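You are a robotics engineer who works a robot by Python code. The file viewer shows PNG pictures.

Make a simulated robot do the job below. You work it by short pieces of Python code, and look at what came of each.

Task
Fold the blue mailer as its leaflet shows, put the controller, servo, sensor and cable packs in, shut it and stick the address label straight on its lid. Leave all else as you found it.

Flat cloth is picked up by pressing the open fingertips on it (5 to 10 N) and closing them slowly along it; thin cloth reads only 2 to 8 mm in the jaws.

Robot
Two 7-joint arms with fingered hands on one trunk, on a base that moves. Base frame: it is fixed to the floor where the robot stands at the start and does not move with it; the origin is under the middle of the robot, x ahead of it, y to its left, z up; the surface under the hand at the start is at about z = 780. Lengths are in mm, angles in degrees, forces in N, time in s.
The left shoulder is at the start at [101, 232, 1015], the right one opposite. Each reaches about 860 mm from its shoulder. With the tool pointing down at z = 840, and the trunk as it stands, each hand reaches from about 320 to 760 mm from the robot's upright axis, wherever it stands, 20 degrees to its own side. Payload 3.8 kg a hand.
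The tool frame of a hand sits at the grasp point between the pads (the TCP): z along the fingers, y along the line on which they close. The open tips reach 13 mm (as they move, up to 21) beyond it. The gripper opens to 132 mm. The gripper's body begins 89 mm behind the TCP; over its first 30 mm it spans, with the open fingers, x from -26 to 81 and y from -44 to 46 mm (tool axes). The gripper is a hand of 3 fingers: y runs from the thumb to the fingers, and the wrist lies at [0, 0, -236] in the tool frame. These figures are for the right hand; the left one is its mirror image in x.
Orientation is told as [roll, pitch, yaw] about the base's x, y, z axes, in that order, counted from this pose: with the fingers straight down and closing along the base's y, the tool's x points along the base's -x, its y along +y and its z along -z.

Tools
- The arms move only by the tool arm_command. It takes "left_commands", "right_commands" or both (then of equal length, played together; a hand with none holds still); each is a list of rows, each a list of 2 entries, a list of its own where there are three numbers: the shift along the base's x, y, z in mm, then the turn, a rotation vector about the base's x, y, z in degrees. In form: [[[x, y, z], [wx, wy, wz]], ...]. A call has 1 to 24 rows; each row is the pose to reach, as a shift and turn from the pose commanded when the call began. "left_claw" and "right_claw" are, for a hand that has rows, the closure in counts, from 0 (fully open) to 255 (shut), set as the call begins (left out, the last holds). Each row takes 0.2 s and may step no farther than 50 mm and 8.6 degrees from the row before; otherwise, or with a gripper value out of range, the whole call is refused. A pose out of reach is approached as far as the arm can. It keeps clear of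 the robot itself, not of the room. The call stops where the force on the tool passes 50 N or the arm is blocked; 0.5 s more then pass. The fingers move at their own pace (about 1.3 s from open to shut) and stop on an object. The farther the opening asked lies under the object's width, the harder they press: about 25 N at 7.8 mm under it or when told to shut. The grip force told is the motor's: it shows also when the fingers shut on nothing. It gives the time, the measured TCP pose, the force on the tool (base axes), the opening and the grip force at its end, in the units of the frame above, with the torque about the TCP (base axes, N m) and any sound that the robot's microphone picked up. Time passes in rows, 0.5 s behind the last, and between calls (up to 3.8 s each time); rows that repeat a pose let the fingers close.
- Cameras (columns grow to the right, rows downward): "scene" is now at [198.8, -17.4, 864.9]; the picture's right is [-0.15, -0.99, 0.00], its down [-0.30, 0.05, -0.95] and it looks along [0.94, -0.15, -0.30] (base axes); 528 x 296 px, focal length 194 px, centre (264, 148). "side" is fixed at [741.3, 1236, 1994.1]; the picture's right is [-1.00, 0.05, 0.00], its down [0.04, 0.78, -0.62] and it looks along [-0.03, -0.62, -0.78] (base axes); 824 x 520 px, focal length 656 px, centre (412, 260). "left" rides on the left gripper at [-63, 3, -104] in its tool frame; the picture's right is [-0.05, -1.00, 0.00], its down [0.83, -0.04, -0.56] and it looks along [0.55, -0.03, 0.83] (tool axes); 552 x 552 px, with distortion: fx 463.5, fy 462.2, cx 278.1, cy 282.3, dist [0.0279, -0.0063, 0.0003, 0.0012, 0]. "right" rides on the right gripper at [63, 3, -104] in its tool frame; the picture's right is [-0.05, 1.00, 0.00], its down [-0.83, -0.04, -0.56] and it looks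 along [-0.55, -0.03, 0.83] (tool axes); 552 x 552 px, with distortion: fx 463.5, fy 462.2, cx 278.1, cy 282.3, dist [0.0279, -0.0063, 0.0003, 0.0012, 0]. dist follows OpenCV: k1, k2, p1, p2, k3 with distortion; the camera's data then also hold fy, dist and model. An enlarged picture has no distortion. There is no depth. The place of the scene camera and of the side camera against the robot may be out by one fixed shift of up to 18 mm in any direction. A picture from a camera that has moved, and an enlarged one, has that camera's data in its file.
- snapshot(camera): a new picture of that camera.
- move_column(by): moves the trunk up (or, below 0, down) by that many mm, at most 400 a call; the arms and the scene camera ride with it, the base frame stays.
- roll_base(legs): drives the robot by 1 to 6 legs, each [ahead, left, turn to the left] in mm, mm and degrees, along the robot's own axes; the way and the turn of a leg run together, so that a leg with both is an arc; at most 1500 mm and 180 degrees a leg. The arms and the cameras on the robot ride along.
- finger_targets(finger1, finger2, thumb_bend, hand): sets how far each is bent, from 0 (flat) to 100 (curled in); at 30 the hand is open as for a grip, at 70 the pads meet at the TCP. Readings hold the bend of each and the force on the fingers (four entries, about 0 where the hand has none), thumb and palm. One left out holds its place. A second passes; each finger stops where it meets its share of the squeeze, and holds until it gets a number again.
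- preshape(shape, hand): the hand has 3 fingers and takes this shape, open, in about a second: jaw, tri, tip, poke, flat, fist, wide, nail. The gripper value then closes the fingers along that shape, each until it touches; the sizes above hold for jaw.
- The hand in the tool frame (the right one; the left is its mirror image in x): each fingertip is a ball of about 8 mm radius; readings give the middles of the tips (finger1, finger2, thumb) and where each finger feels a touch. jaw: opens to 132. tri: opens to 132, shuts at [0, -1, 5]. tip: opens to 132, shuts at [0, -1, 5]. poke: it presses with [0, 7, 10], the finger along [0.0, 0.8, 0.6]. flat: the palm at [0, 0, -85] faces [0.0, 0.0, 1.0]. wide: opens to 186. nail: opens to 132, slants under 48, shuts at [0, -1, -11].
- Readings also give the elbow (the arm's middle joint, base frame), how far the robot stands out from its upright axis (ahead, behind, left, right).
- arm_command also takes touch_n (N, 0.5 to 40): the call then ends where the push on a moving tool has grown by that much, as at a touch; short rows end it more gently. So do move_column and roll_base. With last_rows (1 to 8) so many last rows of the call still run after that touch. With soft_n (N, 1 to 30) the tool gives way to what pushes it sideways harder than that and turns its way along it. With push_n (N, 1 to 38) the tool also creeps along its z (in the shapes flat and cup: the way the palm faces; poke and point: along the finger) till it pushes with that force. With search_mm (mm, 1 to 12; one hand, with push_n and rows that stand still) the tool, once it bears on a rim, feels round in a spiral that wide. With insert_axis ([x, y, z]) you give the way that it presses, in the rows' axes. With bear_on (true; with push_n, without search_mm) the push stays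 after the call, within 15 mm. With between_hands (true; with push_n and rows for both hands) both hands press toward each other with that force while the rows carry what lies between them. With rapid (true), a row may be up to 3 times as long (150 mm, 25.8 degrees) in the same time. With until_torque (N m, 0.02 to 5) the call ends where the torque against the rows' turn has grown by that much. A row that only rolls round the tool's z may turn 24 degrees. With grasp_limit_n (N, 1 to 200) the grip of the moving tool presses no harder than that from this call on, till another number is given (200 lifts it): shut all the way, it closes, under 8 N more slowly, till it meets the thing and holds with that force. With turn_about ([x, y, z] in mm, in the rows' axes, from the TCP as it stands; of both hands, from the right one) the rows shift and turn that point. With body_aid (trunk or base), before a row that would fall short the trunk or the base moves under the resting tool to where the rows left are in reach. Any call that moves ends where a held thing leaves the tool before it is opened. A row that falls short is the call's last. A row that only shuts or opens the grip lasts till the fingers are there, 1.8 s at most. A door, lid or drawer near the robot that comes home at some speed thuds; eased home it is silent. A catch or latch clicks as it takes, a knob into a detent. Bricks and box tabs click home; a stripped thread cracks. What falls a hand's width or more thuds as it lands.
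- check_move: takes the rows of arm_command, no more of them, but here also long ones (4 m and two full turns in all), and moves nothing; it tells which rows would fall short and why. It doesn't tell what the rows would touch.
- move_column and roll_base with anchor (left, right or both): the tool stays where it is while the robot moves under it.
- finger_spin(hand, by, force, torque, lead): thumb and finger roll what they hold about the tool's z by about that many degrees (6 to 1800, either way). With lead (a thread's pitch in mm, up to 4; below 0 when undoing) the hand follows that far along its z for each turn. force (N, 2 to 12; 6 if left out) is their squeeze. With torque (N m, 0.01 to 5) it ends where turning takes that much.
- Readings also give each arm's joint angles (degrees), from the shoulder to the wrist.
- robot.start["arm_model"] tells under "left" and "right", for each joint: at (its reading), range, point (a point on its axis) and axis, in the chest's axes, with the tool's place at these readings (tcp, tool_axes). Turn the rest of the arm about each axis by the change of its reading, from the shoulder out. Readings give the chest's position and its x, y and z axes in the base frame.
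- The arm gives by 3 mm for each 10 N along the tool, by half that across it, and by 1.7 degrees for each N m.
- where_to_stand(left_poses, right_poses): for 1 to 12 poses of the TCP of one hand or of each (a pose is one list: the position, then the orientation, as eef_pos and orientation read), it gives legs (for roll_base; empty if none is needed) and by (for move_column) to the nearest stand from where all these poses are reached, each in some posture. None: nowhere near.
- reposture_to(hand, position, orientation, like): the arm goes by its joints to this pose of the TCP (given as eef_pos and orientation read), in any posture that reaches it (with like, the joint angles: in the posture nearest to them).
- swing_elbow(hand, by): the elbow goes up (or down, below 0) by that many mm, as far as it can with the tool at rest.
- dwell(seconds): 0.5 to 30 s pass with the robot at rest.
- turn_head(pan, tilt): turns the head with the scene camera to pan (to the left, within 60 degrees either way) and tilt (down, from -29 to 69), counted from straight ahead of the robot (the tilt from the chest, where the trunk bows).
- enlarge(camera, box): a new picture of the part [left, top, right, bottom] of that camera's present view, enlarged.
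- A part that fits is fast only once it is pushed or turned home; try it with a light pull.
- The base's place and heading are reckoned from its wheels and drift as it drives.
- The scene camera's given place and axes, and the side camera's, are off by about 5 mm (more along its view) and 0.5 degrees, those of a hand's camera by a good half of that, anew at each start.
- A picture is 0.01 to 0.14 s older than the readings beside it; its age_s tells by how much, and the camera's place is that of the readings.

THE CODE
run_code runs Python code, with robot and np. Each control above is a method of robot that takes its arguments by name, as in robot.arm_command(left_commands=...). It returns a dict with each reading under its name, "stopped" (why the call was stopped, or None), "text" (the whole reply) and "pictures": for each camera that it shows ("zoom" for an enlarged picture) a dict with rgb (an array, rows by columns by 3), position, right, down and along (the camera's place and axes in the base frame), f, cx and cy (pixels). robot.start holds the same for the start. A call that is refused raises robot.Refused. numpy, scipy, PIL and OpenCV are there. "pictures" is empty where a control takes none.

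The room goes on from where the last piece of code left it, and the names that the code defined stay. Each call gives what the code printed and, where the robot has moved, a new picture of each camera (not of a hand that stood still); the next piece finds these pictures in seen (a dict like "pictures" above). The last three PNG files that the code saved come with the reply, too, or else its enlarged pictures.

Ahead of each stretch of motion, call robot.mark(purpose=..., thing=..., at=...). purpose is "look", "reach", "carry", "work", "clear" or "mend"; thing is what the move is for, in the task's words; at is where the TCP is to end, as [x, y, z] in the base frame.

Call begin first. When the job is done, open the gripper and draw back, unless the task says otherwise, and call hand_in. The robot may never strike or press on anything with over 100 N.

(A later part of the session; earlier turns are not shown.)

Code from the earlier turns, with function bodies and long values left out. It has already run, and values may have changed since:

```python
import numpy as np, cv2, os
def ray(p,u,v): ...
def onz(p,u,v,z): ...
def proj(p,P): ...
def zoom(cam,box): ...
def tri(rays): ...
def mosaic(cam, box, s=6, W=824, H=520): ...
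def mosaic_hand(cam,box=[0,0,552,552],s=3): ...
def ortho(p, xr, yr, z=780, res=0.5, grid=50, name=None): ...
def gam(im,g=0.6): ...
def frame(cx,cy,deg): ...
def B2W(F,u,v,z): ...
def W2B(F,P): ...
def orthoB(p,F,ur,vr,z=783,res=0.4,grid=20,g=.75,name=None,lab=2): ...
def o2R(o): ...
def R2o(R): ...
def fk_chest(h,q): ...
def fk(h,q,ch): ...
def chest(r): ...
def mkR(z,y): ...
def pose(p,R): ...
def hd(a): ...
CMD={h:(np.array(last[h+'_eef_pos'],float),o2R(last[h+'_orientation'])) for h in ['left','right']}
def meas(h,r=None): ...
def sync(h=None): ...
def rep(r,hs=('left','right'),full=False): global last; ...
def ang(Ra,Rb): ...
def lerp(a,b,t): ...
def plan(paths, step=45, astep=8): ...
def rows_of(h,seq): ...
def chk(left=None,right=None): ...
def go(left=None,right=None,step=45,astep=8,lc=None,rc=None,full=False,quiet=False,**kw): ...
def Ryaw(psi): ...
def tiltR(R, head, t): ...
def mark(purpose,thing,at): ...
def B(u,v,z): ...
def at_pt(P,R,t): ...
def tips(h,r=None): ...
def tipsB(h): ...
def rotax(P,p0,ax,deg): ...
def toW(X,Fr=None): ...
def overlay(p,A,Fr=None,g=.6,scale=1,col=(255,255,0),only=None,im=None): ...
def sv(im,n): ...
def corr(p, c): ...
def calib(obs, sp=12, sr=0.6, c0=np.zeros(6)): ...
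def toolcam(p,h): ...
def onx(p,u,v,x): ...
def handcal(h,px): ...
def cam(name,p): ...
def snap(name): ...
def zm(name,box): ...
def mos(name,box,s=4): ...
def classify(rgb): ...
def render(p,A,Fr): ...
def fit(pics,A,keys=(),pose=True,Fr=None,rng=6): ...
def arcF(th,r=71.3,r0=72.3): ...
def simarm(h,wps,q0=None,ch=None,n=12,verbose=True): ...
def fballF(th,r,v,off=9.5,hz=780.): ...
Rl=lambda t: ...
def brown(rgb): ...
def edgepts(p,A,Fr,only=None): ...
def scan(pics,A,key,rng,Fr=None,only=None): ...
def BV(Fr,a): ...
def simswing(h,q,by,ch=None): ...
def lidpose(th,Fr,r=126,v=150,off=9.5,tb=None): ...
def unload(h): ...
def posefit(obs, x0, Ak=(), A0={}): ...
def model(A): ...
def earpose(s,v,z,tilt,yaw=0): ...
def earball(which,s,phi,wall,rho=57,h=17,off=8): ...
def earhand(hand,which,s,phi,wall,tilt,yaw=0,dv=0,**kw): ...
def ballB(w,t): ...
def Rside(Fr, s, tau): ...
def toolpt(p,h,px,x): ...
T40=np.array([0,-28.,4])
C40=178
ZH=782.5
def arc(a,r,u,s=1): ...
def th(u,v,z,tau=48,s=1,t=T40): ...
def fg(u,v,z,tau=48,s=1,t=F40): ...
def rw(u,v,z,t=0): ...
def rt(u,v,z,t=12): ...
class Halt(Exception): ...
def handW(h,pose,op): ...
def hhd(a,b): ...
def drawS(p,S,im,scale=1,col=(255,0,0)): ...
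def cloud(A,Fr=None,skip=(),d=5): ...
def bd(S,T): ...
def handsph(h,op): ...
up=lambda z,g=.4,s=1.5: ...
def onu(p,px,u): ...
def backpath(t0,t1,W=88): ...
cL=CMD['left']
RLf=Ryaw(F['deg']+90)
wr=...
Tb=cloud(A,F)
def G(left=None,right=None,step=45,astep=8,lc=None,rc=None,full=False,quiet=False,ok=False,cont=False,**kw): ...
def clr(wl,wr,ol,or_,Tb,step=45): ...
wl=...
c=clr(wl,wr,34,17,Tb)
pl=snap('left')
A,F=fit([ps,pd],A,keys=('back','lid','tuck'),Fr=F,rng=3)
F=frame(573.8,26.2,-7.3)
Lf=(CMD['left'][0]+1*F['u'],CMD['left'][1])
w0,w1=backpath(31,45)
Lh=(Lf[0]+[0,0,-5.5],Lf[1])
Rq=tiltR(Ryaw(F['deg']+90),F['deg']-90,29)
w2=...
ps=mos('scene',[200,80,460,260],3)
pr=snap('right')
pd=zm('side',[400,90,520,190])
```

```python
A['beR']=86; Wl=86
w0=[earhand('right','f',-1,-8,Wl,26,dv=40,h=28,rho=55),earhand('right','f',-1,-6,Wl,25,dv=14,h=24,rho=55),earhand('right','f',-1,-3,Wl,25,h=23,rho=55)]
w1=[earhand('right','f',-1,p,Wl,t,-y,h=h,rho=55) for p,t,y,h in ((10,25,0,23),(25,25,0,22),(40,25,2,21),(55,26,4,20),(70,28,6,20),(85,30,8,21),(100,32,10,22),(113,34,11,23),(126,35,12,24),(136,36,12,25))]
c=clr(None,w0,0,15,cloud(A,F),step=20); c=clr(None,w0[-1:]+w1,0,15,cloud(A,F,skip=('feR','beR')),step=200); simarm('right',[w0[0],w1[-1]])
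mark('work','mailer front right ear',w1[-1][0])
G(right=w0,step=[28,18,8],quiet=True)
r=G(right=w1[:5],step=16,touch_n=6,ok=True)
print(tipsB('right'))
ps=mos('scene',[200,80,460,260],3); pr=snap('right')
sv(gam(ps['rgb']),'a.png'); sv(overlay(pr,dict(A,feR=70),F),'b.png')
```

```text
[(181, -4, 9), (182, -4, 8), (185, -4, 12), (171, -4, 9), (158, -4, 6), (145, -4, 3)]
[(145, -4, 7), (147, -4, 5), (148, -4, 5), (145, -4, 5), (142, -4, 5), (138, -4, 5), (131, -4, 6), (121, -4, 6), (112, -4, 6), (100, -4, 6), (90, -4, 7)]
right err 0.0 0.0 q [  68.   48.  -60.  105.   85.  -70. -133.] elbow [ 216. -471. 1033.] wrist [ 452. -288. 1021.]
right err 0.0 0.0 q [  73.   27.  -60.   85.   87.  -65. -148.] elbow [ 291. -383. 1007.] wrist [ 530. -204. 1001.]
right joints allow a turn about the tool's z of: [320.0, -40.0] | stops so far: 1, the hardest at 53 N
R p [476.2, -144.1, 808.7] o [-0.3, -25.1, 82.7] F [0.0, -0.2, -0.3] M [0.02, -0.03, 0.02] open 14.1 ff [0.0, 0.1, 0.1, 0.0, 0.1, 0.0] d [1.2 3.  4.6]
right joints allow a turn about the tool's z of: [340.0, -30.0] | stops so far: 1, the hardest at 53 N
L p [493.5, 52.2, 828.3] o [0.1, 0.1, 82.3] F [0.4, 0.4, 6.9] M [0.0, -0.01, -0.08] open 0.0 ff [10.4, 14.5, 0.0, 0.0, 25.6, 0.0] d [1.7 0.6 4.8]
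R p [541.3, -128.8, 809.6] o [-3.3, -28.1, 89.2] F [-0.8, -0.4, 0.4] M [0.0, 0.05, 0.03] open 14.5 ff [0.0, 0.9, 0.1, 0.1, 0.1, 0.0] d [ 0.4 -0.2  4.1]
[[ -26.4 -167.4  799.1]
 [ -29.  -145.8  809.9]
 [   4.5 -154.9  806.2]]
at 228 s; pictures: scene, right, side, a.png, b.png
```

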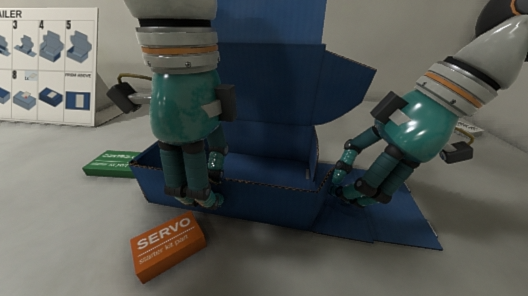

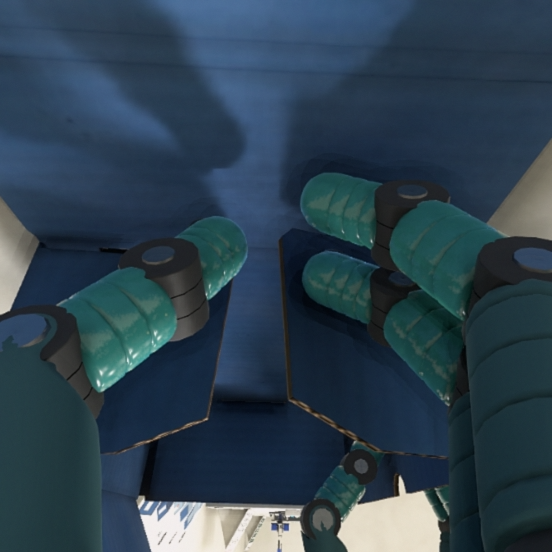

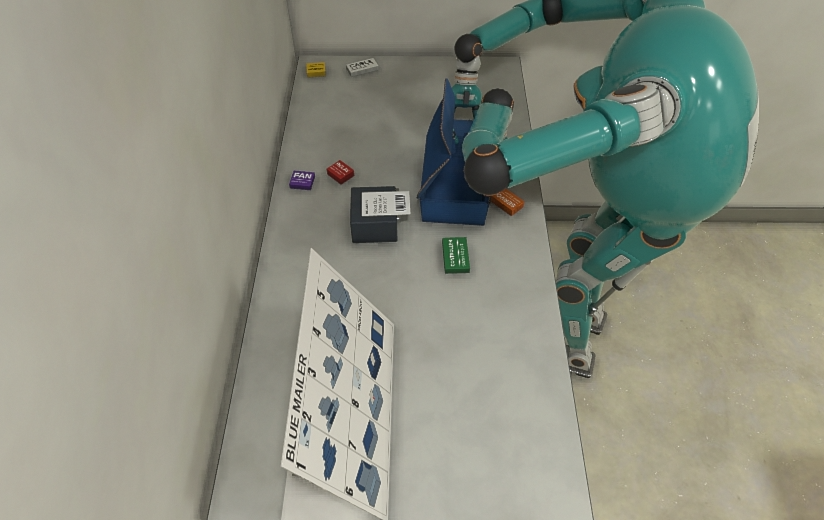

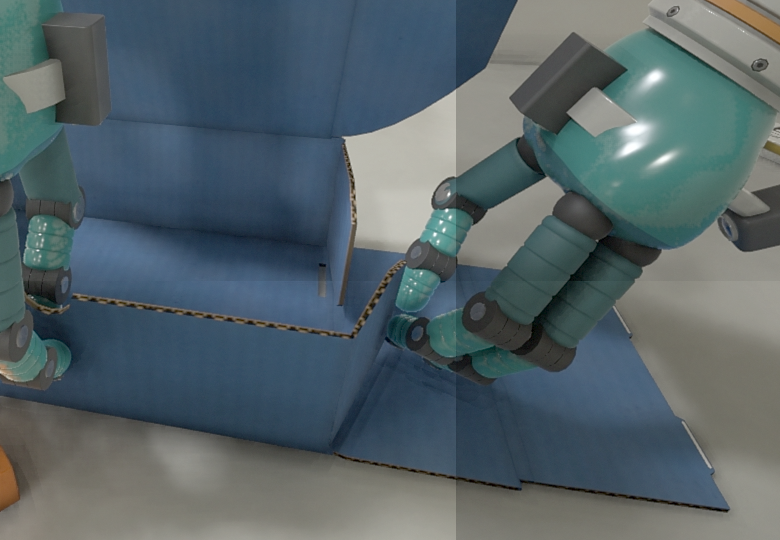

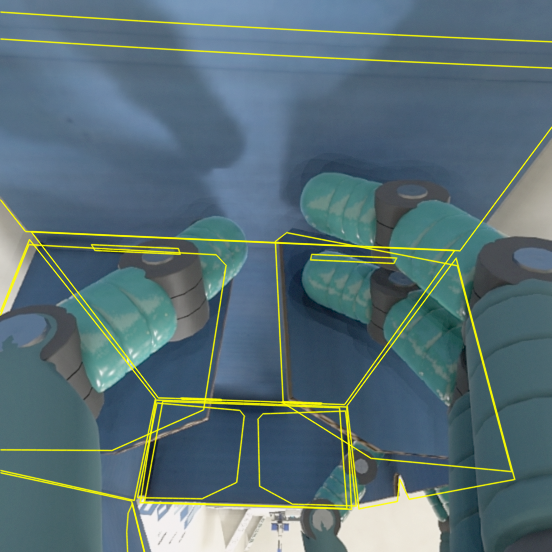

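```python
r=G(right=w1[5:]+[w1[-1]],step=15,quiet=True); print(tipsB('right'))
Rq=tiltR(Ryaw(F['deg']+85),F['deg']-90,31)
w2=[earhand('right','f',-1,112,Wl,34,-11,h=24,rho=55),earhand('right','f',-1,88,Wl,31,-6,h=26,rho=55),(B(-12,-178,828),Rq)]
mark('clear','mailer front right ear',w2[-1][0])
G(right=w2,step=24)
ps=mos('scene',[200,80,460,260],4); pr=snap('right'); pd=zm('side',[400,90,520,190])
A.update(feR=90); sv(gam(ps['rgb']),'a.png'); sv(overlay(pr,A,F,scale=1.5),'b.png'); sv(gam(pd['rgb']),'c.png')
```

```text
right joints allow a turn about the tool's z of: [320.0, -20.0] | stops so far: 1, the hardest at 53 N
R p [546.5, -67.6, 813.2] o [-8.3, -35.2, 97.3] F [-0.1, -1.9, 0.0] M [0.01, -0.02, 0.02] open 15.2 ff [0.1, 1.4, 0.1, 0.0, 0.4, 0.0] d [-1.3 -1.3  3.3]
[[ -27.5 -105.7  800.8]
 [ -31.1  -85.6  813.8]
 [   0.2  -92.3  812.8]]
right joints allow a turn about the tool's z of: [300.0, -30.0] | stops so far: 1, the hardest at 53 N
L p [493.4, 52.2, 828.2] o [0.2, 0.1, 82.3] F [-0.7, -0.6, 7.7] M [0.02, 0.05, -0.06] open 0.0 ff [10.0, 14.8, 0.1, 0.0, 25.3, 0.0] d [1.6 0.6 4.7]
R p [537.7, -147.8, 832.0] o [3.0, -31.0, 77.1] F [0.4, 0.0, 0.3] M [0.02, 0.04, 0.0] open 14.7 ff [0.0, 0.0, 0.1, 0.1, 0.1, 0.0] d [-1.6  1.   4. ]
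at 232 s; pictures: scene, right, side, a.png, b.png, c.png
```

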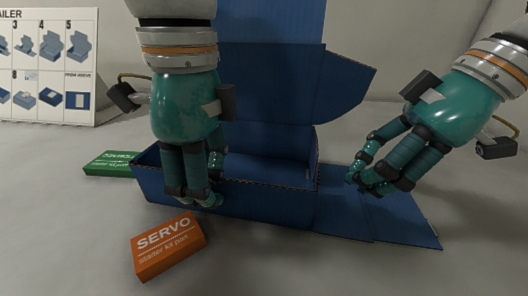

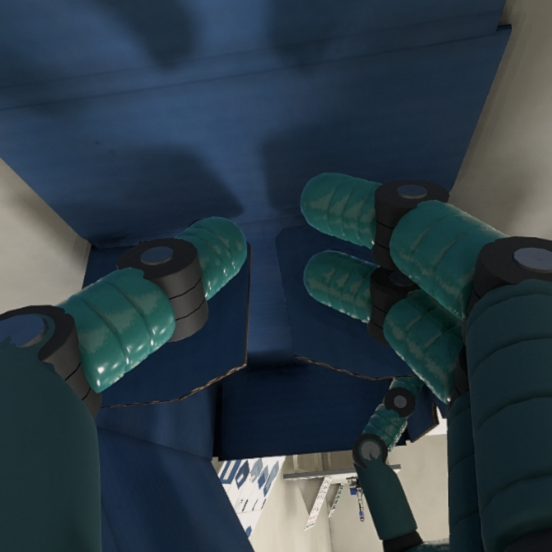

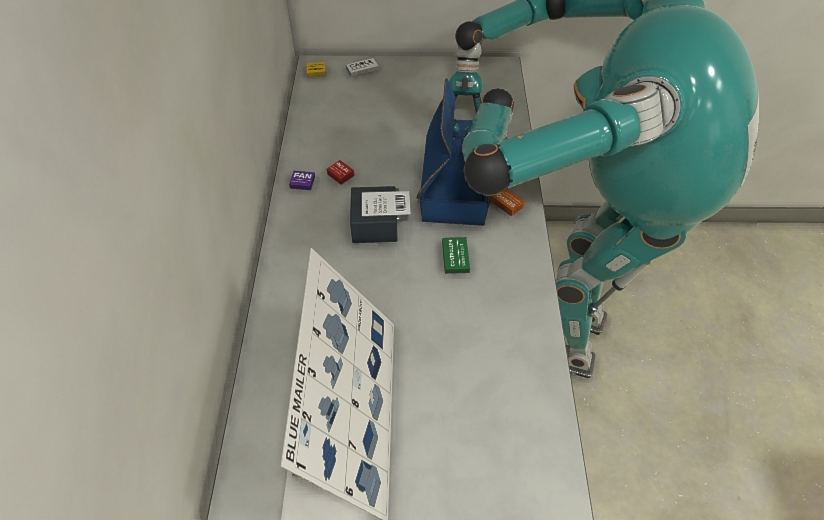

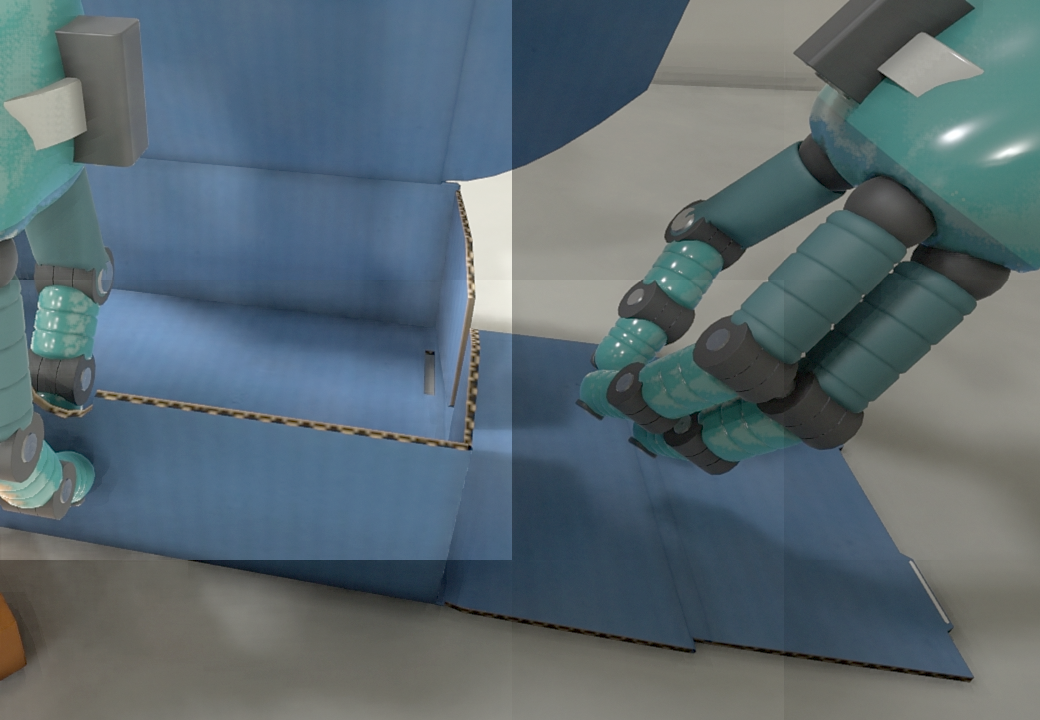

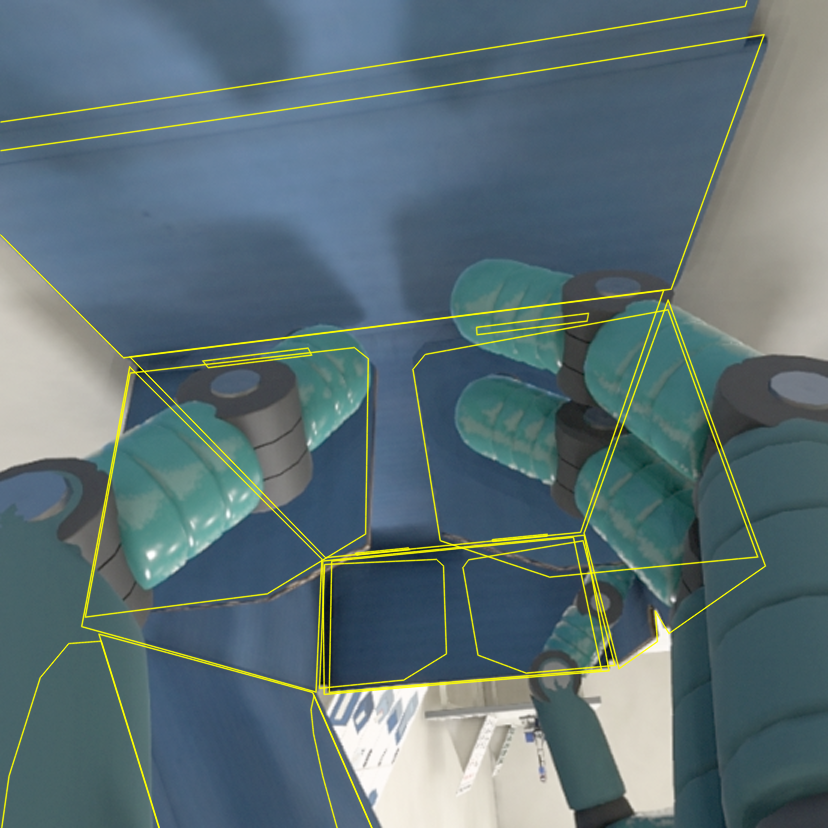

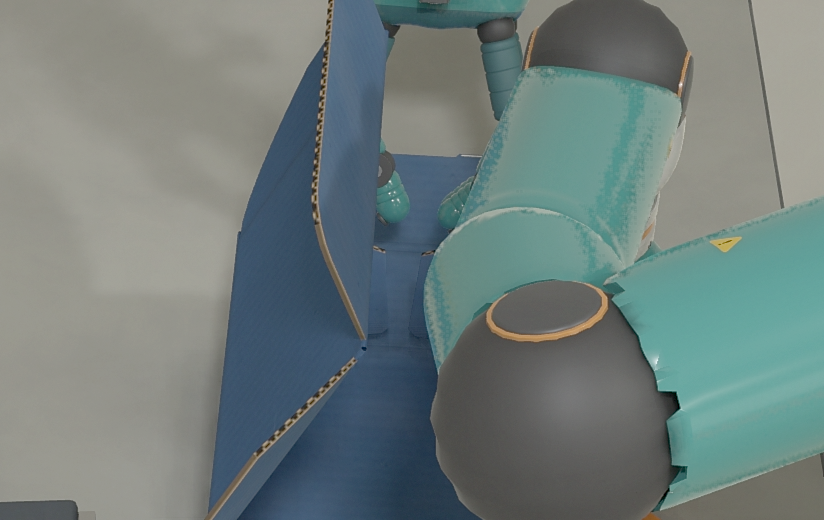

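```python
pl=snap('left'); pd=zm('side',[340,170,470,252])
print('servo corner',W2B(F,onz(pl,246,112,804.5)).round(1))
sv(overlay(pd,A,F,scale=1.5),'a.png'); sv(overlay(pl,A,F,scale=1.3),'b.png')
for P in ([690,105,855],[690,185,855]): print(proj(pd,P)*1.5)
```

```text
servo corner [-95.6  46.2 804.5]
[[666.32125906 204.22774642]]
[[680.45775983 437.76975102]]
at 232 s; pictures: a.png, b.png
```

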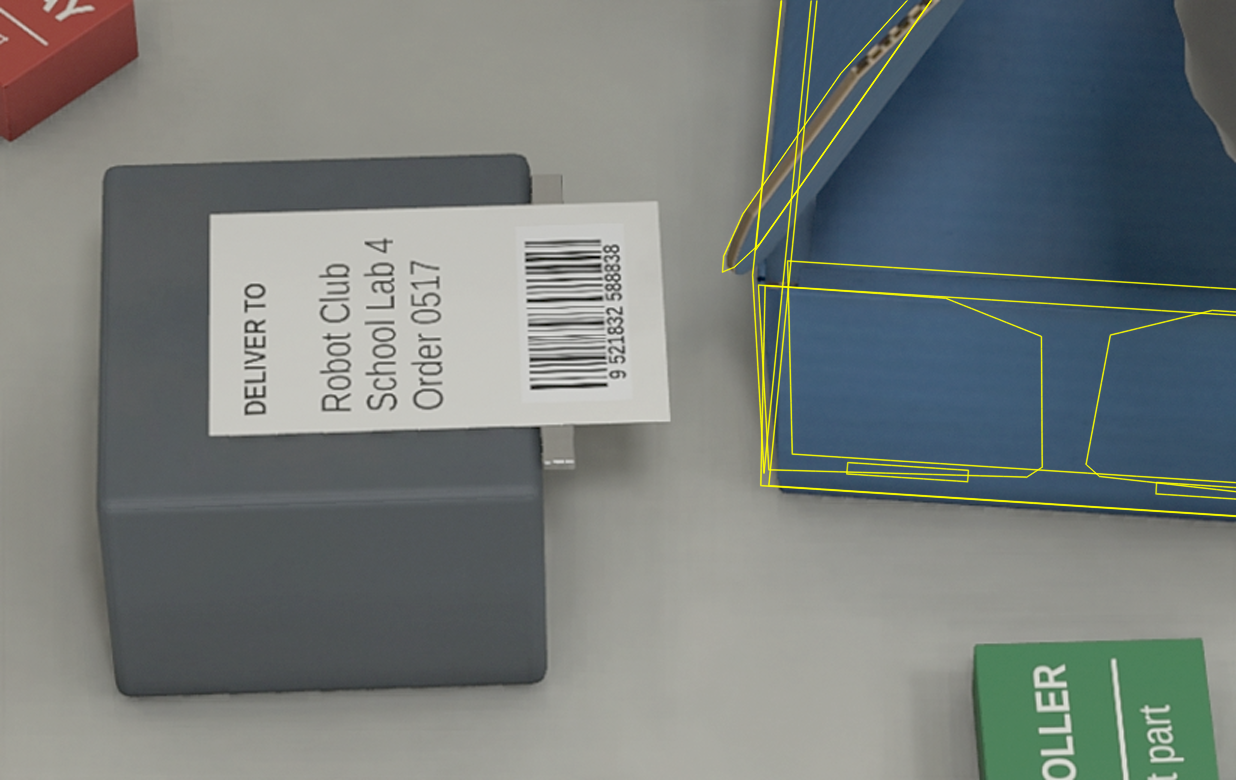

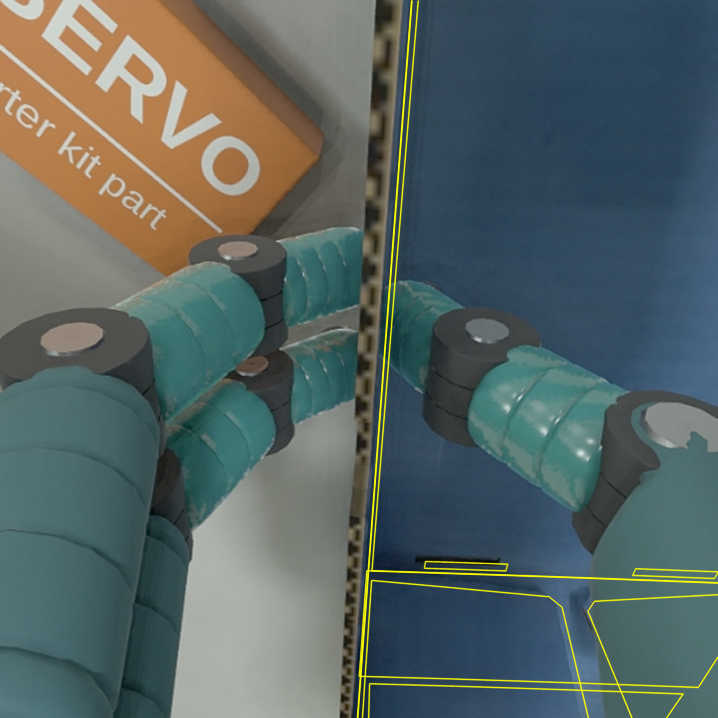

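```python
F=frame(572,26.6,-7.3)
cL=CMD['left']; cR=CMD['right']; Lflat=cL
Lup=(cL[0]+9*F['u']+[0,0,36],tiltR(cL[1],F['deg'],9))
Rg=th(-36,292,24,48,-1)
wr=[(B(-14,-205,855),lerp(cR,Rg,.3)[1]),(B(-28,-268,868),lerp(cR,Rg,.85)[1]),(Rg[0]+[0,0,22],Rg[1]),Rg]
wl=[cL,lerp(cL,Lup,.6),Lup,Lup]
simarm('right',wr+[th(-36,257,9,48,-1)]); chk(right=wr)
```

```text
right err 0.0 0.0 q [  73.   41.  -55.   87.   99.  -74. -116.] elbow [ 256. -444. 1039.] wrist [ 526. -314. 1046.]
right err 0.0 0.0 q [ 67.  50. -50.  86. 112. -73. -83.] elbow [ 206. -480. 1040.] wrist [ 495. -404. 1033.]
right err 0.0 0.0 q [ 63.  52. -50.  87. 114. -70. -74.] elbow [ 188. -486. 1032.] wrist [ 479. -417. 1010.]
right err 0.0 0.0 q [ 62.  50. -51.  85. 113. -69. -76.] elbow [ 188. -481. 1022.] wrist [ 479. -417.  988.]
right err 0.0 0.0 q [ 62.  47. -53.  86. 110. -65. -73.] elbow [ 199. -469. 1010.] wrist [ 483. -382.  973.]
chk: every row is in reach
at 232 s; pictures: scene, side
```

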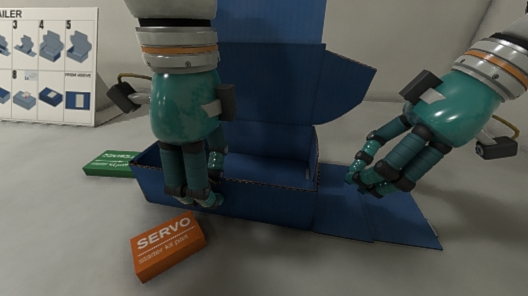

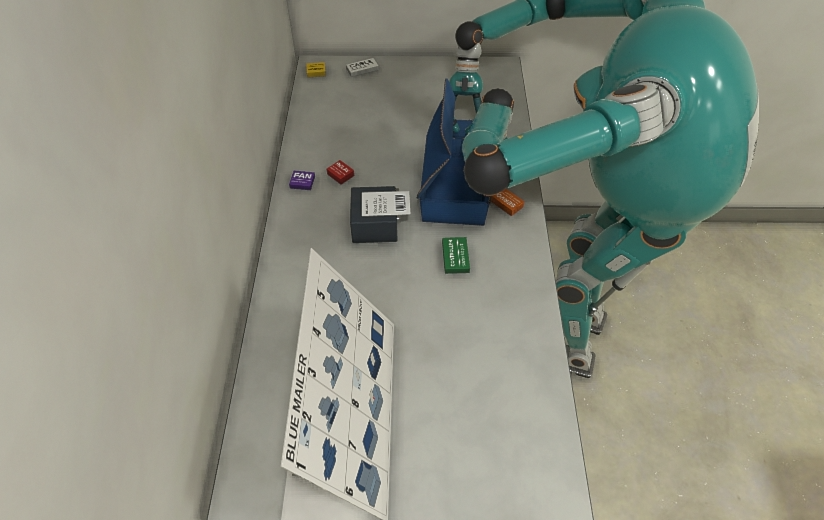

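```python
def thR(u,v,z,tau=48,yaw=9,pitch=0,t=T40):
    R=tiltR(Rside(frame(0,0,F['deg']+yaw),-1,tau),F['deg']+180,pitch); return at_pt(B(u,-v,ZH+z),R,t)
Rg=thR(-38,292,24)
wr=[(B(-14,-205,855),lerp(cR,Rg,.3)[1]),(B(-26,-266,864),lerp(cR,Rg,.9)[1]),(Rg[0]+[0,0,18],Rg[1]),Rg]
simarm('right',wr+[thR(-38,257,9)])
mark('reach','mailer right side panel',Rg[0])
G(left=wl,right=wr,rc=C40,step=[40,40,20,20],full=True)
print(tipsB('right'))
ps=mos('scene',[100,60,528,290],3); pd=zm('side',[370,70,570,260]); pr=snap('right')
sv(gam(ps['rgb']),'a.png'); sv(gam(pd['rgb']),'b.png'); sv(gam(pr['rgb']),'c.png')
```

```text
right err 0.0 0.0 q [  74.   40.  -55.   85.   99.  -76. -118.] elbow [ 263. -439. 1043.] wrist [ 533. -311. 1049.]
right err 0.0 0.0 q [ 70.  46. -52.  79. 114. -79. -87.] elbow [ 228. -467. 1041.] wrist [ 520. -404. 1028.]
right err 0.0 0.0 q [ 66.  49. -52.  80. 116. -77. -82.] elbow [ 209. -475. 1033.] wrist [ 502. -418. 1006.]
right err 0.0 0.0 q [ 65.  47. -53.  79. 115. -77. -84.] elbow [ 210. -471. 1025.] wrist [ 502. -418.  988.]
right err 0.0 0.0 q [ 65.  44. -54.  80. 112. -73. -82.] elbow [ 219. -458. 1013.] wrist [ 506. -383.  973.]
left joints allow a turn about the tool's z of: [260.0, -80.0] | right joints allow a turn about the tool's z of: [280.0, -90.0] | stops so far: 1, the hardest at 53 N
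L p [499.8, 50.9, 859.9] o [9.0, -0.1, 82.6] F [0.6, 0.4, -0.5] M [-0.01, 0.06, 0.01] open 0.0 ff [10.9, 13.0, 0.0, 0.1, 23.9, 0.0] d [-0.9  0.5  0.4]
   tips [[-12.3, 5.7, 4.2], [11.2, 5.1, 5.3], [0.2, -8.1, 3.5]] bend [71.0, 71.0, 70.0] q [83.4, 70.8, -75.2, 126.0, -88.3, 78.9, 89.8] elbow [554.2, 338.5, 1157.3]
R p [495.9, -240.7, 833.1] o [47.7, -0.1, 1.9] F [-0.2, 0.2, -0.5] M [0.02, 0.01, 0.02] open 39.4 ff [0.0, 0.0, 0.0, 0.0, 0.0, 0.0] d [-0.8  1.7  3.1]
   tips [[11.3, 27.6, 5.5], [-11.8, 28.1, 4.8], [-0.2, -29.5, 3.8]] bend [58.0, 58.0, 58.0] q [65.8, 47.7, -53.0, 79.7, 114.9, -76.1, -83.6] elbow [208.6, -473.7, 1027.2]
[[ -56.3 -254.3  849.8]
 [ -33.5 -250.7  850.7]
 [ -38.6 -291.6  808.7]]
at 235 s; pictures: scene, right, left, side, a.png, b.png, c.png
```

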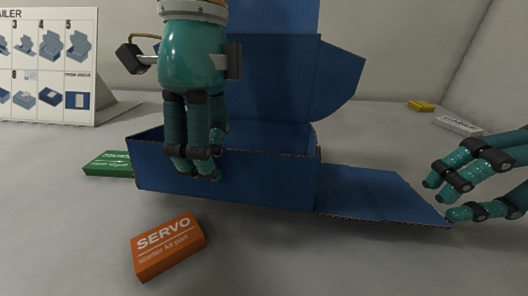

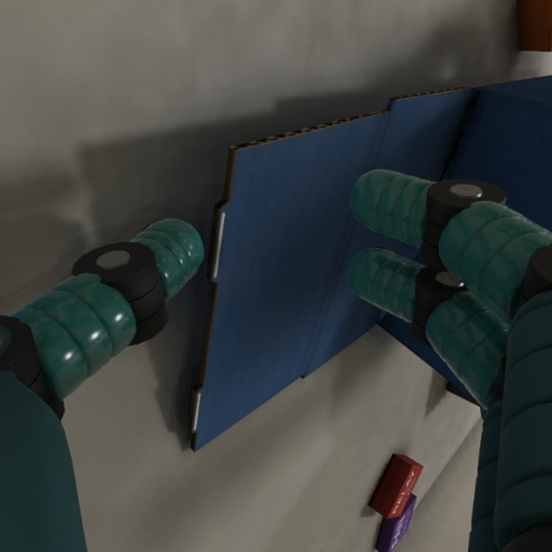

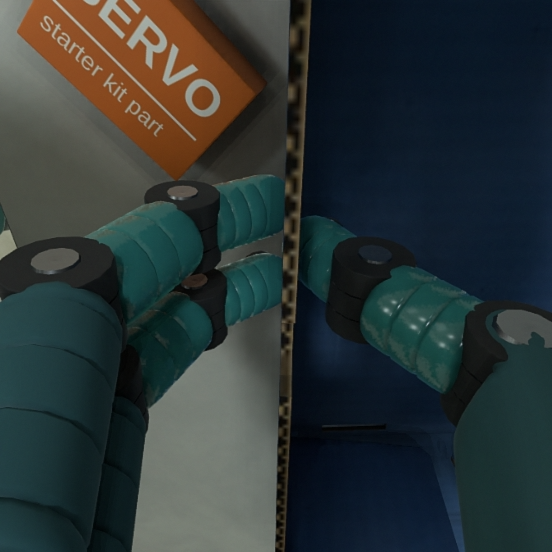

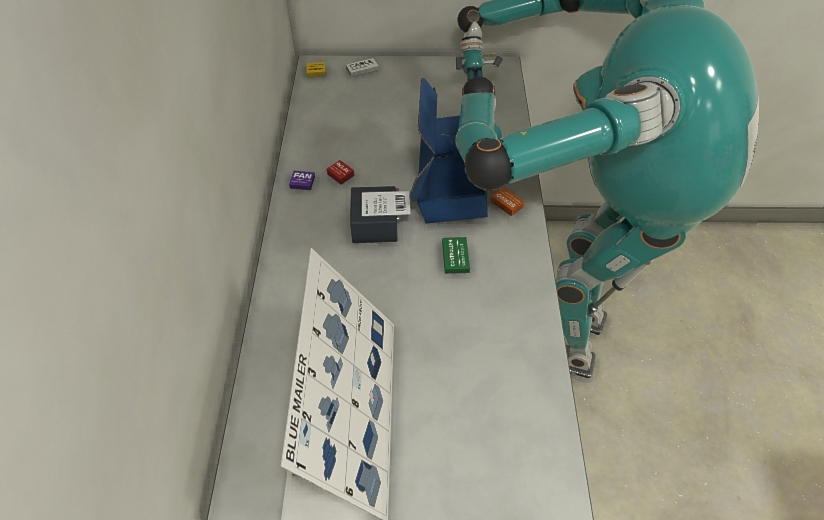

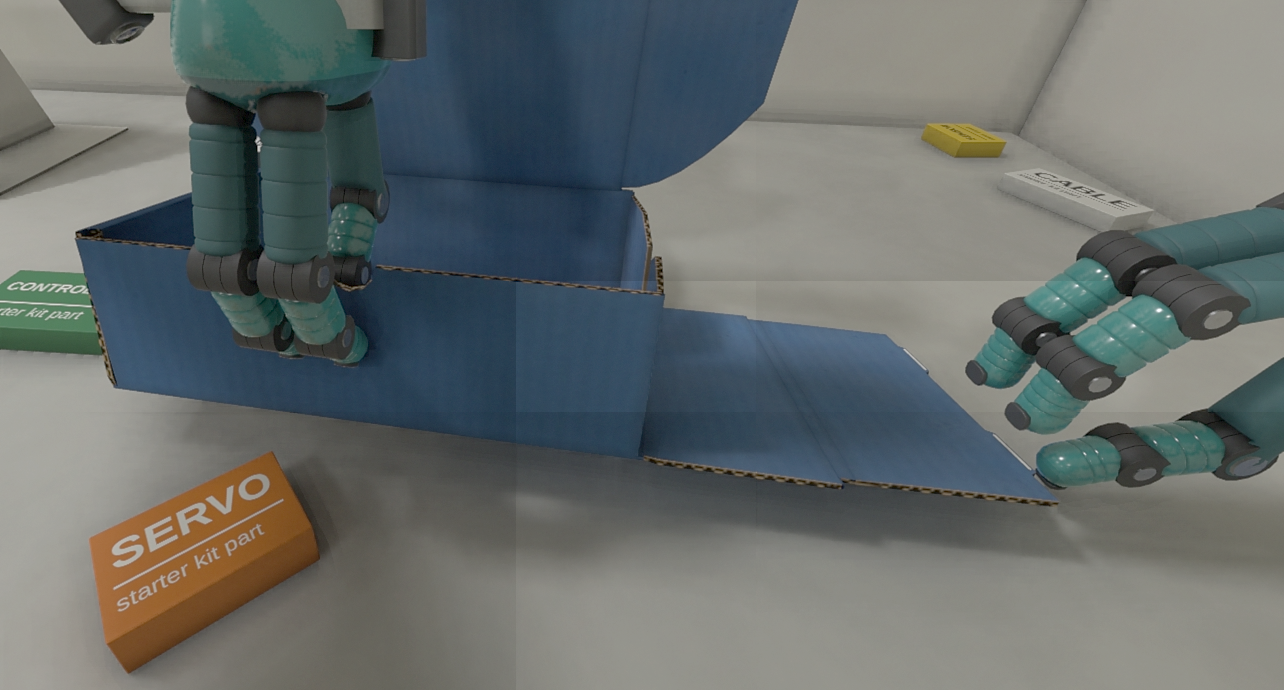

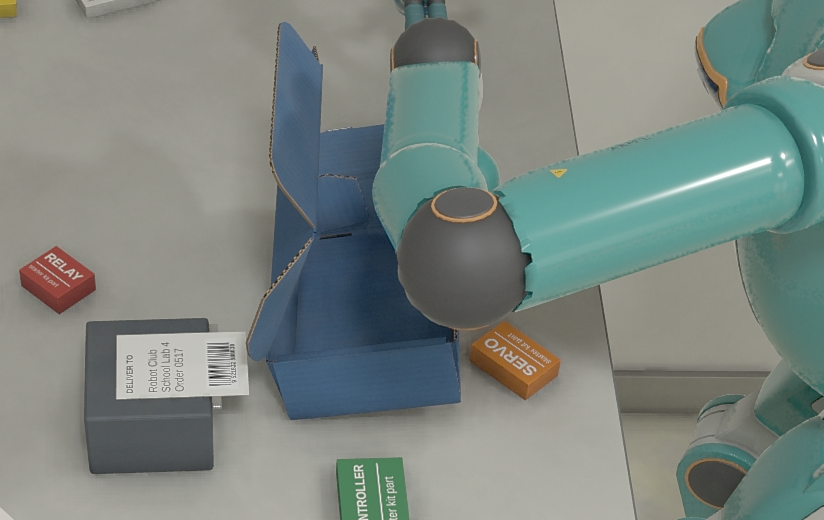

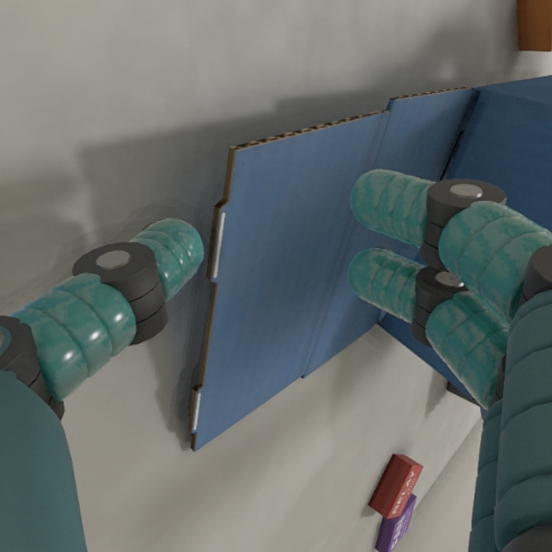

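```python
for a,b in (((232,148),(1057,503)),((195,449),(887,334)),((389,110),(843,482))):
    P,e=tri([ray(pr,*a),ray(ps,*b)]); print(W2B(F,P).round(1),np.round(e,1))
obs=[(pr,'iR',1,(232,148)),(pr,'iR',2,(195,449)),(pr,'sR',1,(390,99)),(pr,'sR',0,(474,88)),(pr,'sR',2,(303,377)),(pr,'sR',3,(378,324))]
x,W_=posefit(obs,[570,27,-7.3,12.5,0,16.5,0],Ak=('sR',),A0={})
for pan,i in (('iR',1),('iR',2),('sR',0),('sR',3)): print(pan,i,W2B(F,W_(x,pan,i)).round(1))
```

```text
[ -67.  -273.   813.1] [1. 1.]
[  67.6 -266.7  785.9] [0.1 0.1]
[ -73.2 -196.4  813.4] [1.7 1.7]
[565.3  34.8  -4.7  11.5   0.7  17.5  -0.2] [-0.3  0.6  0.5 -1.   0.1  0.1  0.3 -1.1  0.7  0.3 -1.3  1.4]
iR 1 [ -64.4 -268.6  808.8]
iR 2 [  73.7 -262.1  780.7]
sR 0 [ -78.4 -116.2  812.7]
sR 3 [  74.3 -109.   781.5]
at 235 s; pictures: none, as the robot has not moved
```

```python
w1=thR(-44,287,9); w2=thR(-44,254,7)
mark('reach','mailer right side panel',w2[0])
G(right=[w1,w2],step=[16,17],quiet=True); print(tipsB('right'))
Lflat=(Lflat[0]-3*F['u']+[0,0,-1],Lflat[1])
mark('carry','mailer',Lflat[0])
G(left=[(Lflat[0]+[0,0,12]+2*F['u'],lerp(Lflat,Lup,.25)[1]),Lflat],step=[14,6])
ps=mos('scene',[100,60,528,290],3); pd=zm('side',[370,70,570,260]); pr=snap('right'); pl=snap('left')
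A.update(sR=8); A,Fs=fit([ps,pd],A,keys=('back','lid'),Fr=F,rng=3)
sv(overlay(ps,A,Fs),'a.png'); sv(np.hstack([overlay(pl,A,Fs),overlay(pr,A,Fs)]),'b.png')
```

```text
right joints allow a turn about the tool's z of: [280.0, -90.0] | stops so far: 1, the hardest at 53 N
R p [494.0, -201.5, 816.7] o [47.7, -0.1, 1.9] F [-0.9, 0.3, -0.2] M [0.05, 0.0, -0.01] open 39.4 ff [0.1, 0.1, 0.0, 0.0, 0.1, 0.0] d [-1.6  2.5  3.7]
[[ -63.2 -215.6  833.4]
 [ -40.4 -212.1  834.3]
 [ -45.4 -252.9  792.3]]
left joints allow a turn about the tool's z of: [280.0, -70.0] | stops so far: 1, the hardest at 53 N
L p [489.0, 51.9, 827.8] o [0.1, 0.1, 82.4] F [1.3, 1.0, 12.6] M [0.03, 0.0, -0.01] open 0.0 ff [11.7, 14.0, 0.1, 0.1, 27.2, 0.0] d [ 0.2 -0.1  5.3]
R p [495.4, -203.0, 814.9] o [47.7, -0.2, 1.8] F [-0.5, -1.4, 0.0] M [0.03, -0.01, 0.0] open 40.1 ff [0.0, 0.0, 0.0, 0.1, 0.5, 0.0] d [-0.2  1.   1.9]
F [564.1  31.1] -4.3 {'back': np.float64(86.5), 'lid': np.float64(30.7)}
at 238 s; pictures: scene, right, left, side, a.png, b.png
```

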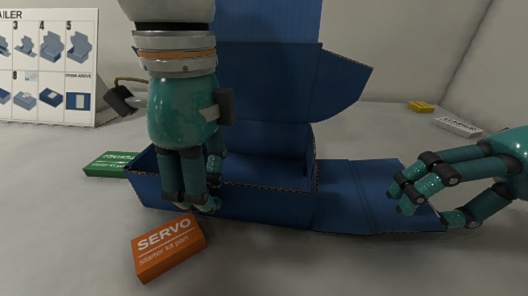

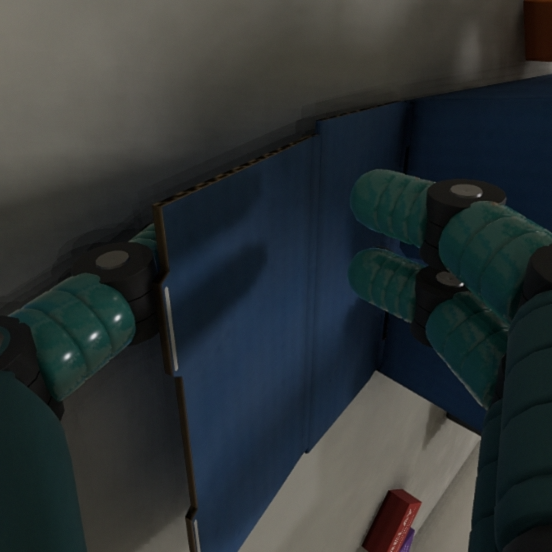

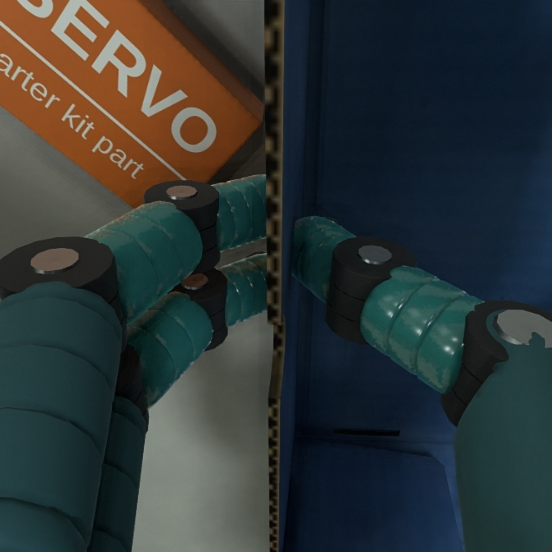

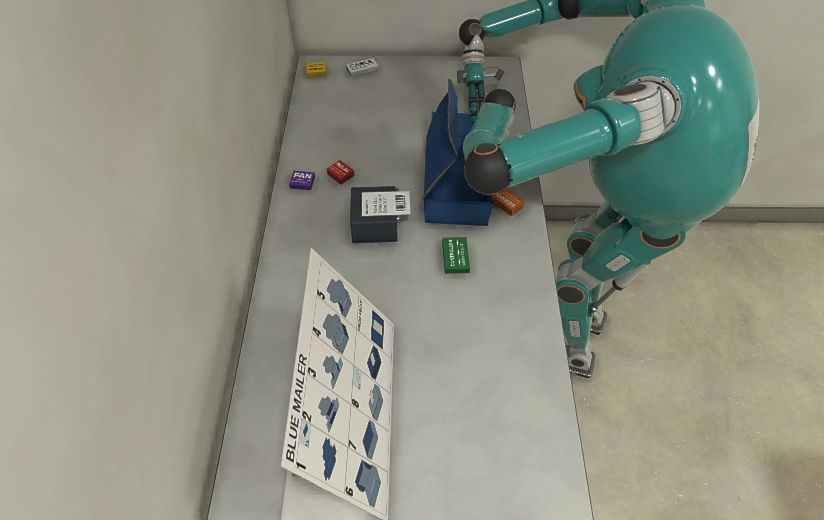

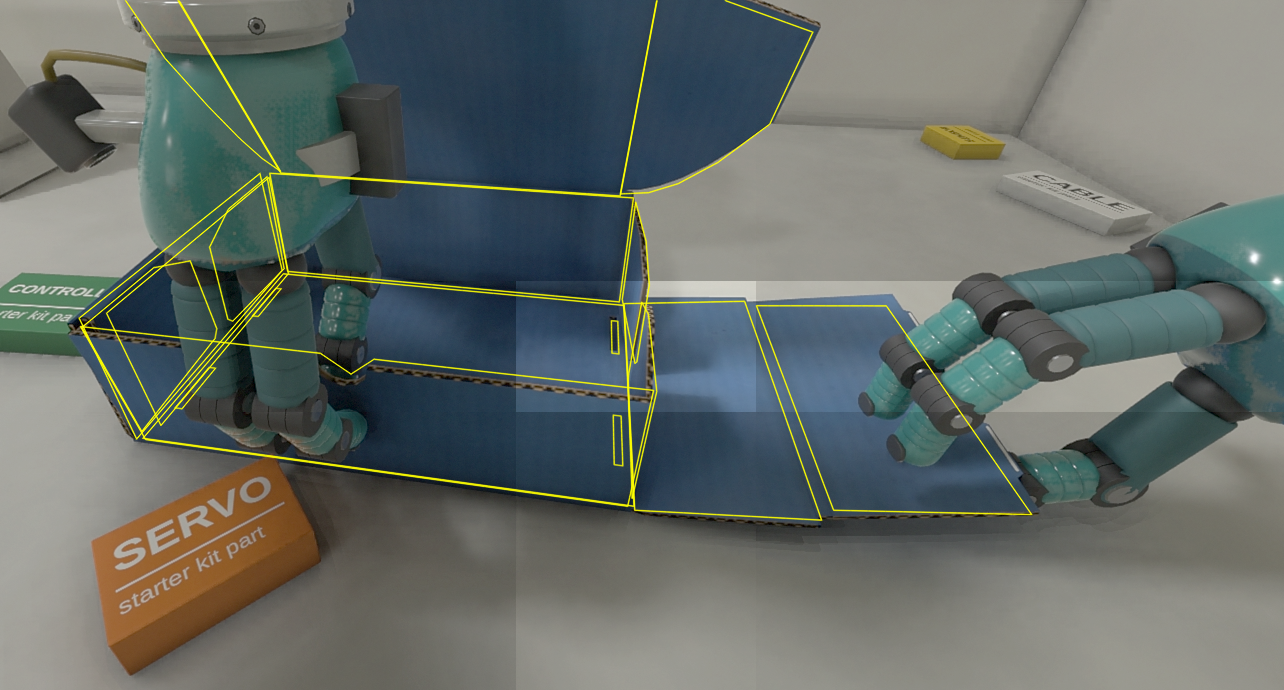

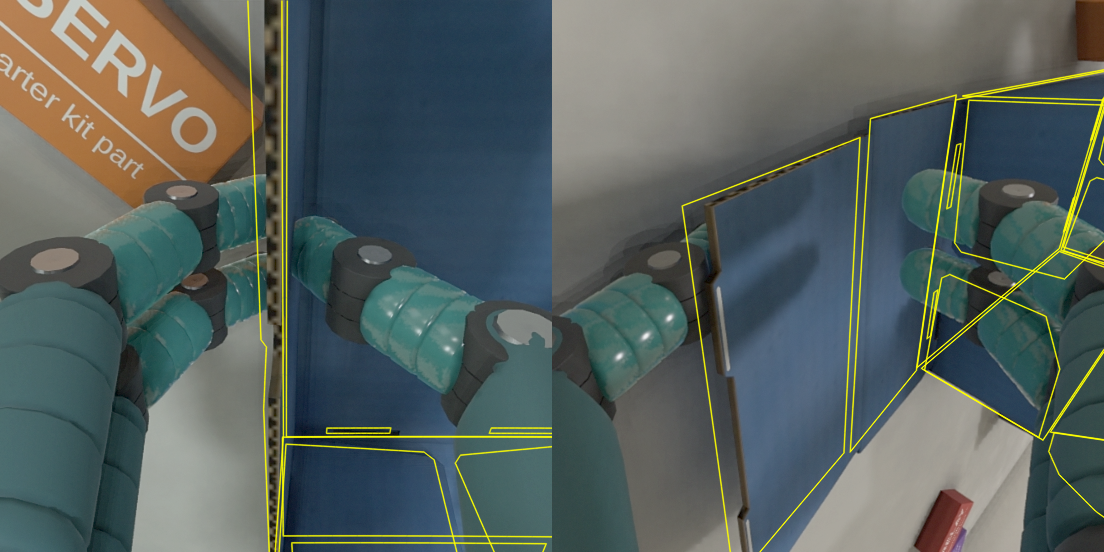

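```python
F=frame(566.3,30.9,-4.3); print(tipsB('left'),tipsB('right'))
cL=CMD['left']; R0_=Ryaw(F['deg']+90)
Ldn=(B(-20,22,790),R0_); Lln=(B(-19,22,788.5),tiltR(R0_,F['deg'],17))
wl1=[(cL[0]+[0,0,6],cL[1]),(cL[0]+[0,0,24],cL[1]),(cL[0]+[0,0,56],cL[1])]
wl2=[(B(-45,20,880),R0_),(B(-21,22,860),R0_),(B(-20,22,805),R0_),Ldn,Lln]
Tb=cloud(A,F); Tn=cloud(A,F,skip=('lid','tuck','wL','wR'))
for p in plan({'left':wl1+wl2},step=25)['left']: S=handW('left',p,0); print(W2B(F,p[0]).round(),round(bd(S,Tb)),round(bd(S,Tn)),end=' ; ')
simarm('left',wl2)
for lid in(4,7,10,13): A2=dict(A,back=84.5,lid=lid); print(lid,round(bd(handW('left',Lln,0)[45:],cloud(A2,F)),1),model(A2)['wR'][4].round())
A2=dict(A,back=84.5,lid=9)
angs=[12,24,38,52,66,80,90,97]; rs=[134,132,130,129,128,128,128,128]; us=np.linspace(-43,-22,8)
wr=[thR(u,120+r*np.cos(np.radians(a)),r*np.sin(np.radians(a))-2) for a,r,u in zip(angs,rs,us)]
print([(round(hhd(handW('right',w,40),handW('left',Lln,0))),round(bd(handW('right',w,40),cloud(A2,F,skip=('sR','iR'))))) for w in wr])
```

```text
[[-84.4  27.9 824.2]
 [-84.4   4.2 822.5]
 [-70.6  14.5 824.3]] [[ -66.9 -217.2  831.6]
 [ -43.9 -215.   832.5]
 [ -51.1 -255.5  790.5]]
[-79.  15. 828.] -3 -3 ; [-79.  15. 846.] -5 -5 ; [-79.  15. 862.] -5 -5 ; [-79.  15. 878.] 8 8 ; [-62.  18. 879.] 12 12 ; [-45.  20. 880.] 11 24 ; [-33.  21. 870.] -1 25 ; [-21.  22. 860.] -13 27 ; [-21.  22. 842.] -14 15 ; [-20.  22. 823.] -8 8 ; [-20.  22. 805.] -4 7 ; [-20.  22. 790.] -5 -5 ; [-20.  22. 790.] -22 -6 ; [-19.  22. 789.] -41 -7 ; [-19.  22. 788.] -34 -8 ; left err 0.0 0.0 q [ 86.  73. -75. 130. -95.  80.  97.] elbow [ 549.  347. 1172.] wrist [ 523.   54. 1116.]
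left err 0.0 0.0 q [ 84.  72. -77. 125. -96.  78.  92.] elbow [ 550.  346. 1163.] wrist [ 547.   54. 1096.]
left err 0.0 0.0 q [  79.   69.  -80.  121. -104.   73.   92.] elbow [ 551.  339. 1133.] wrist [ 548.   54. 1041.]
left err 0.0 0.0 q [  78.   68.  -81.  120. -105.   72.   92.] elbow [ 552.  337. 1124.] wrist [ 548.   54. 1026.]
left err 0.0 0.0 q [ 77.  65. -79. 105. -84.  75.  74.] elbow [ 555.  324. 1115.] wrist [ 618.   49. 1015.]
4 -3.8 [  86. -174.  921.]
7 -11.2 [  83. -174.  921.]
10 -18.2 [  79. -174.  921.]
13 -24.5 [  76. -174.  921.]
[(181, 19), (169, 45), (151, 70), (130, 70), (105, 58), (79, 47), (59, 44), (46, 40)]
at 238 s; pictures: none, as the robot has not moved
```

```python
Rf=tiltR(R0_,F['deg']+180,5)
Ldn=(B(-19,22,789),R0_); Lln=(B(-19,22,788),tiltR(R0_,F['deg'],14))
mark('reach','mailer floor',Lln[0])
G(left=wl1,lc=208,step=[6,20,35],quiet=True,cont=True)
wl2=[(B(-42,20,878),Rf),(B(-20,22,858),Rf),(B(-18,22,806),tiltR(R0_,F['deg']+180,2)),Ldn,Lln]
G(left=wl2,lc=255,step=[40,30,27,9,20],astep=5,full=True)
ps=mos('scene',[100,0,528,290],3); pd=zm('side',[370,50,570,260]); pr=snap('right')
A.update(back=85,lid=8); A,Fs=fit([ps,pd],A,keys=('back','lid','tuck'),Fr=Fs,rng=3)
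sv(overlay(ps,A,Fs),'a.png'); sv(overlay(pd,A,Fs),'b.png'); print(model(A)['wR'].round())
```

```text
left joints allow a turn about the tool's z of: [270.0, -70.0] | stops so far: 1, the hardest at 53 N
L p [491.1, 54.2, 879.9] o [0.2, 0.1, 82.4] F [-0.6, -1.2, -0.1] M [-0.02, -0.01, -0.03] open 22.4 ff [0.1, 0.0, 0.0, 0.0, 0.0, 0.1] d [2.3 2.2 1.4]
left joints allow a turn about the tool's z of: [240.0, -90.0] | stops so far: 1, the hardest at 53 N
L p [551.0, 54.2, 793.5] o [13.9, 0.3, 85.7] F [-1.1, 1.7, 12.6] M [0.01, -0.02, -0.07] open 4.4 ff [5.4, 10.6, 0.0, 0.1, 22.4, 0.1] d [ 2.  -0.1  5.5]
   tips [[-12.4, 11.2, 4.3], [12.1, 11.7, 5.8], [-0.1, -3.5, 1.1]] bend [69.0, 68.0, 73.0] q [78.3, 66.6, -78.9, 108.1, -86.7, 74.4, 76.8] elbow [554.0, 330.0, 1122.3]
R p [495.2, -203.2, 815.1] o [47.7, -0.2, 1.8] F [0.3, 0.3, 0.8] M [0.05, -0.03, -0.02] open 38.6 ff [0.0, 0.0, 0.0, 0.0, 0.1, 0.0] d [-0.4  0.8  2.1]
   tips [[11.3, 27.6, 5.5], [-11.8, 28.1, 4.8], [-0.2, -29.5, 3.8]] bend [58.0, 58.0, 59.0] q [64.6, 44.5, -54.3, 82.0, 111.6, -72.4, -80.4] elbow [216.6, -463.7, 1011.6]
F [609.1  29.6] -8.55 {'back': np.float64(82.8), 'lid': np.float64(33.1), 'tuck': np.float64(-48.9)}
[[  86. -109.  858.]
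 [  85. -125.  861.]
 [  80. -140.  870.]
 [  71. -157.  888.]
 [  58. -174.  915.]
 [  35. -174.  963.]
 [  25. -109.  983.]]
at 241 s; pictures: scene, left, side, a.png, b.png
```

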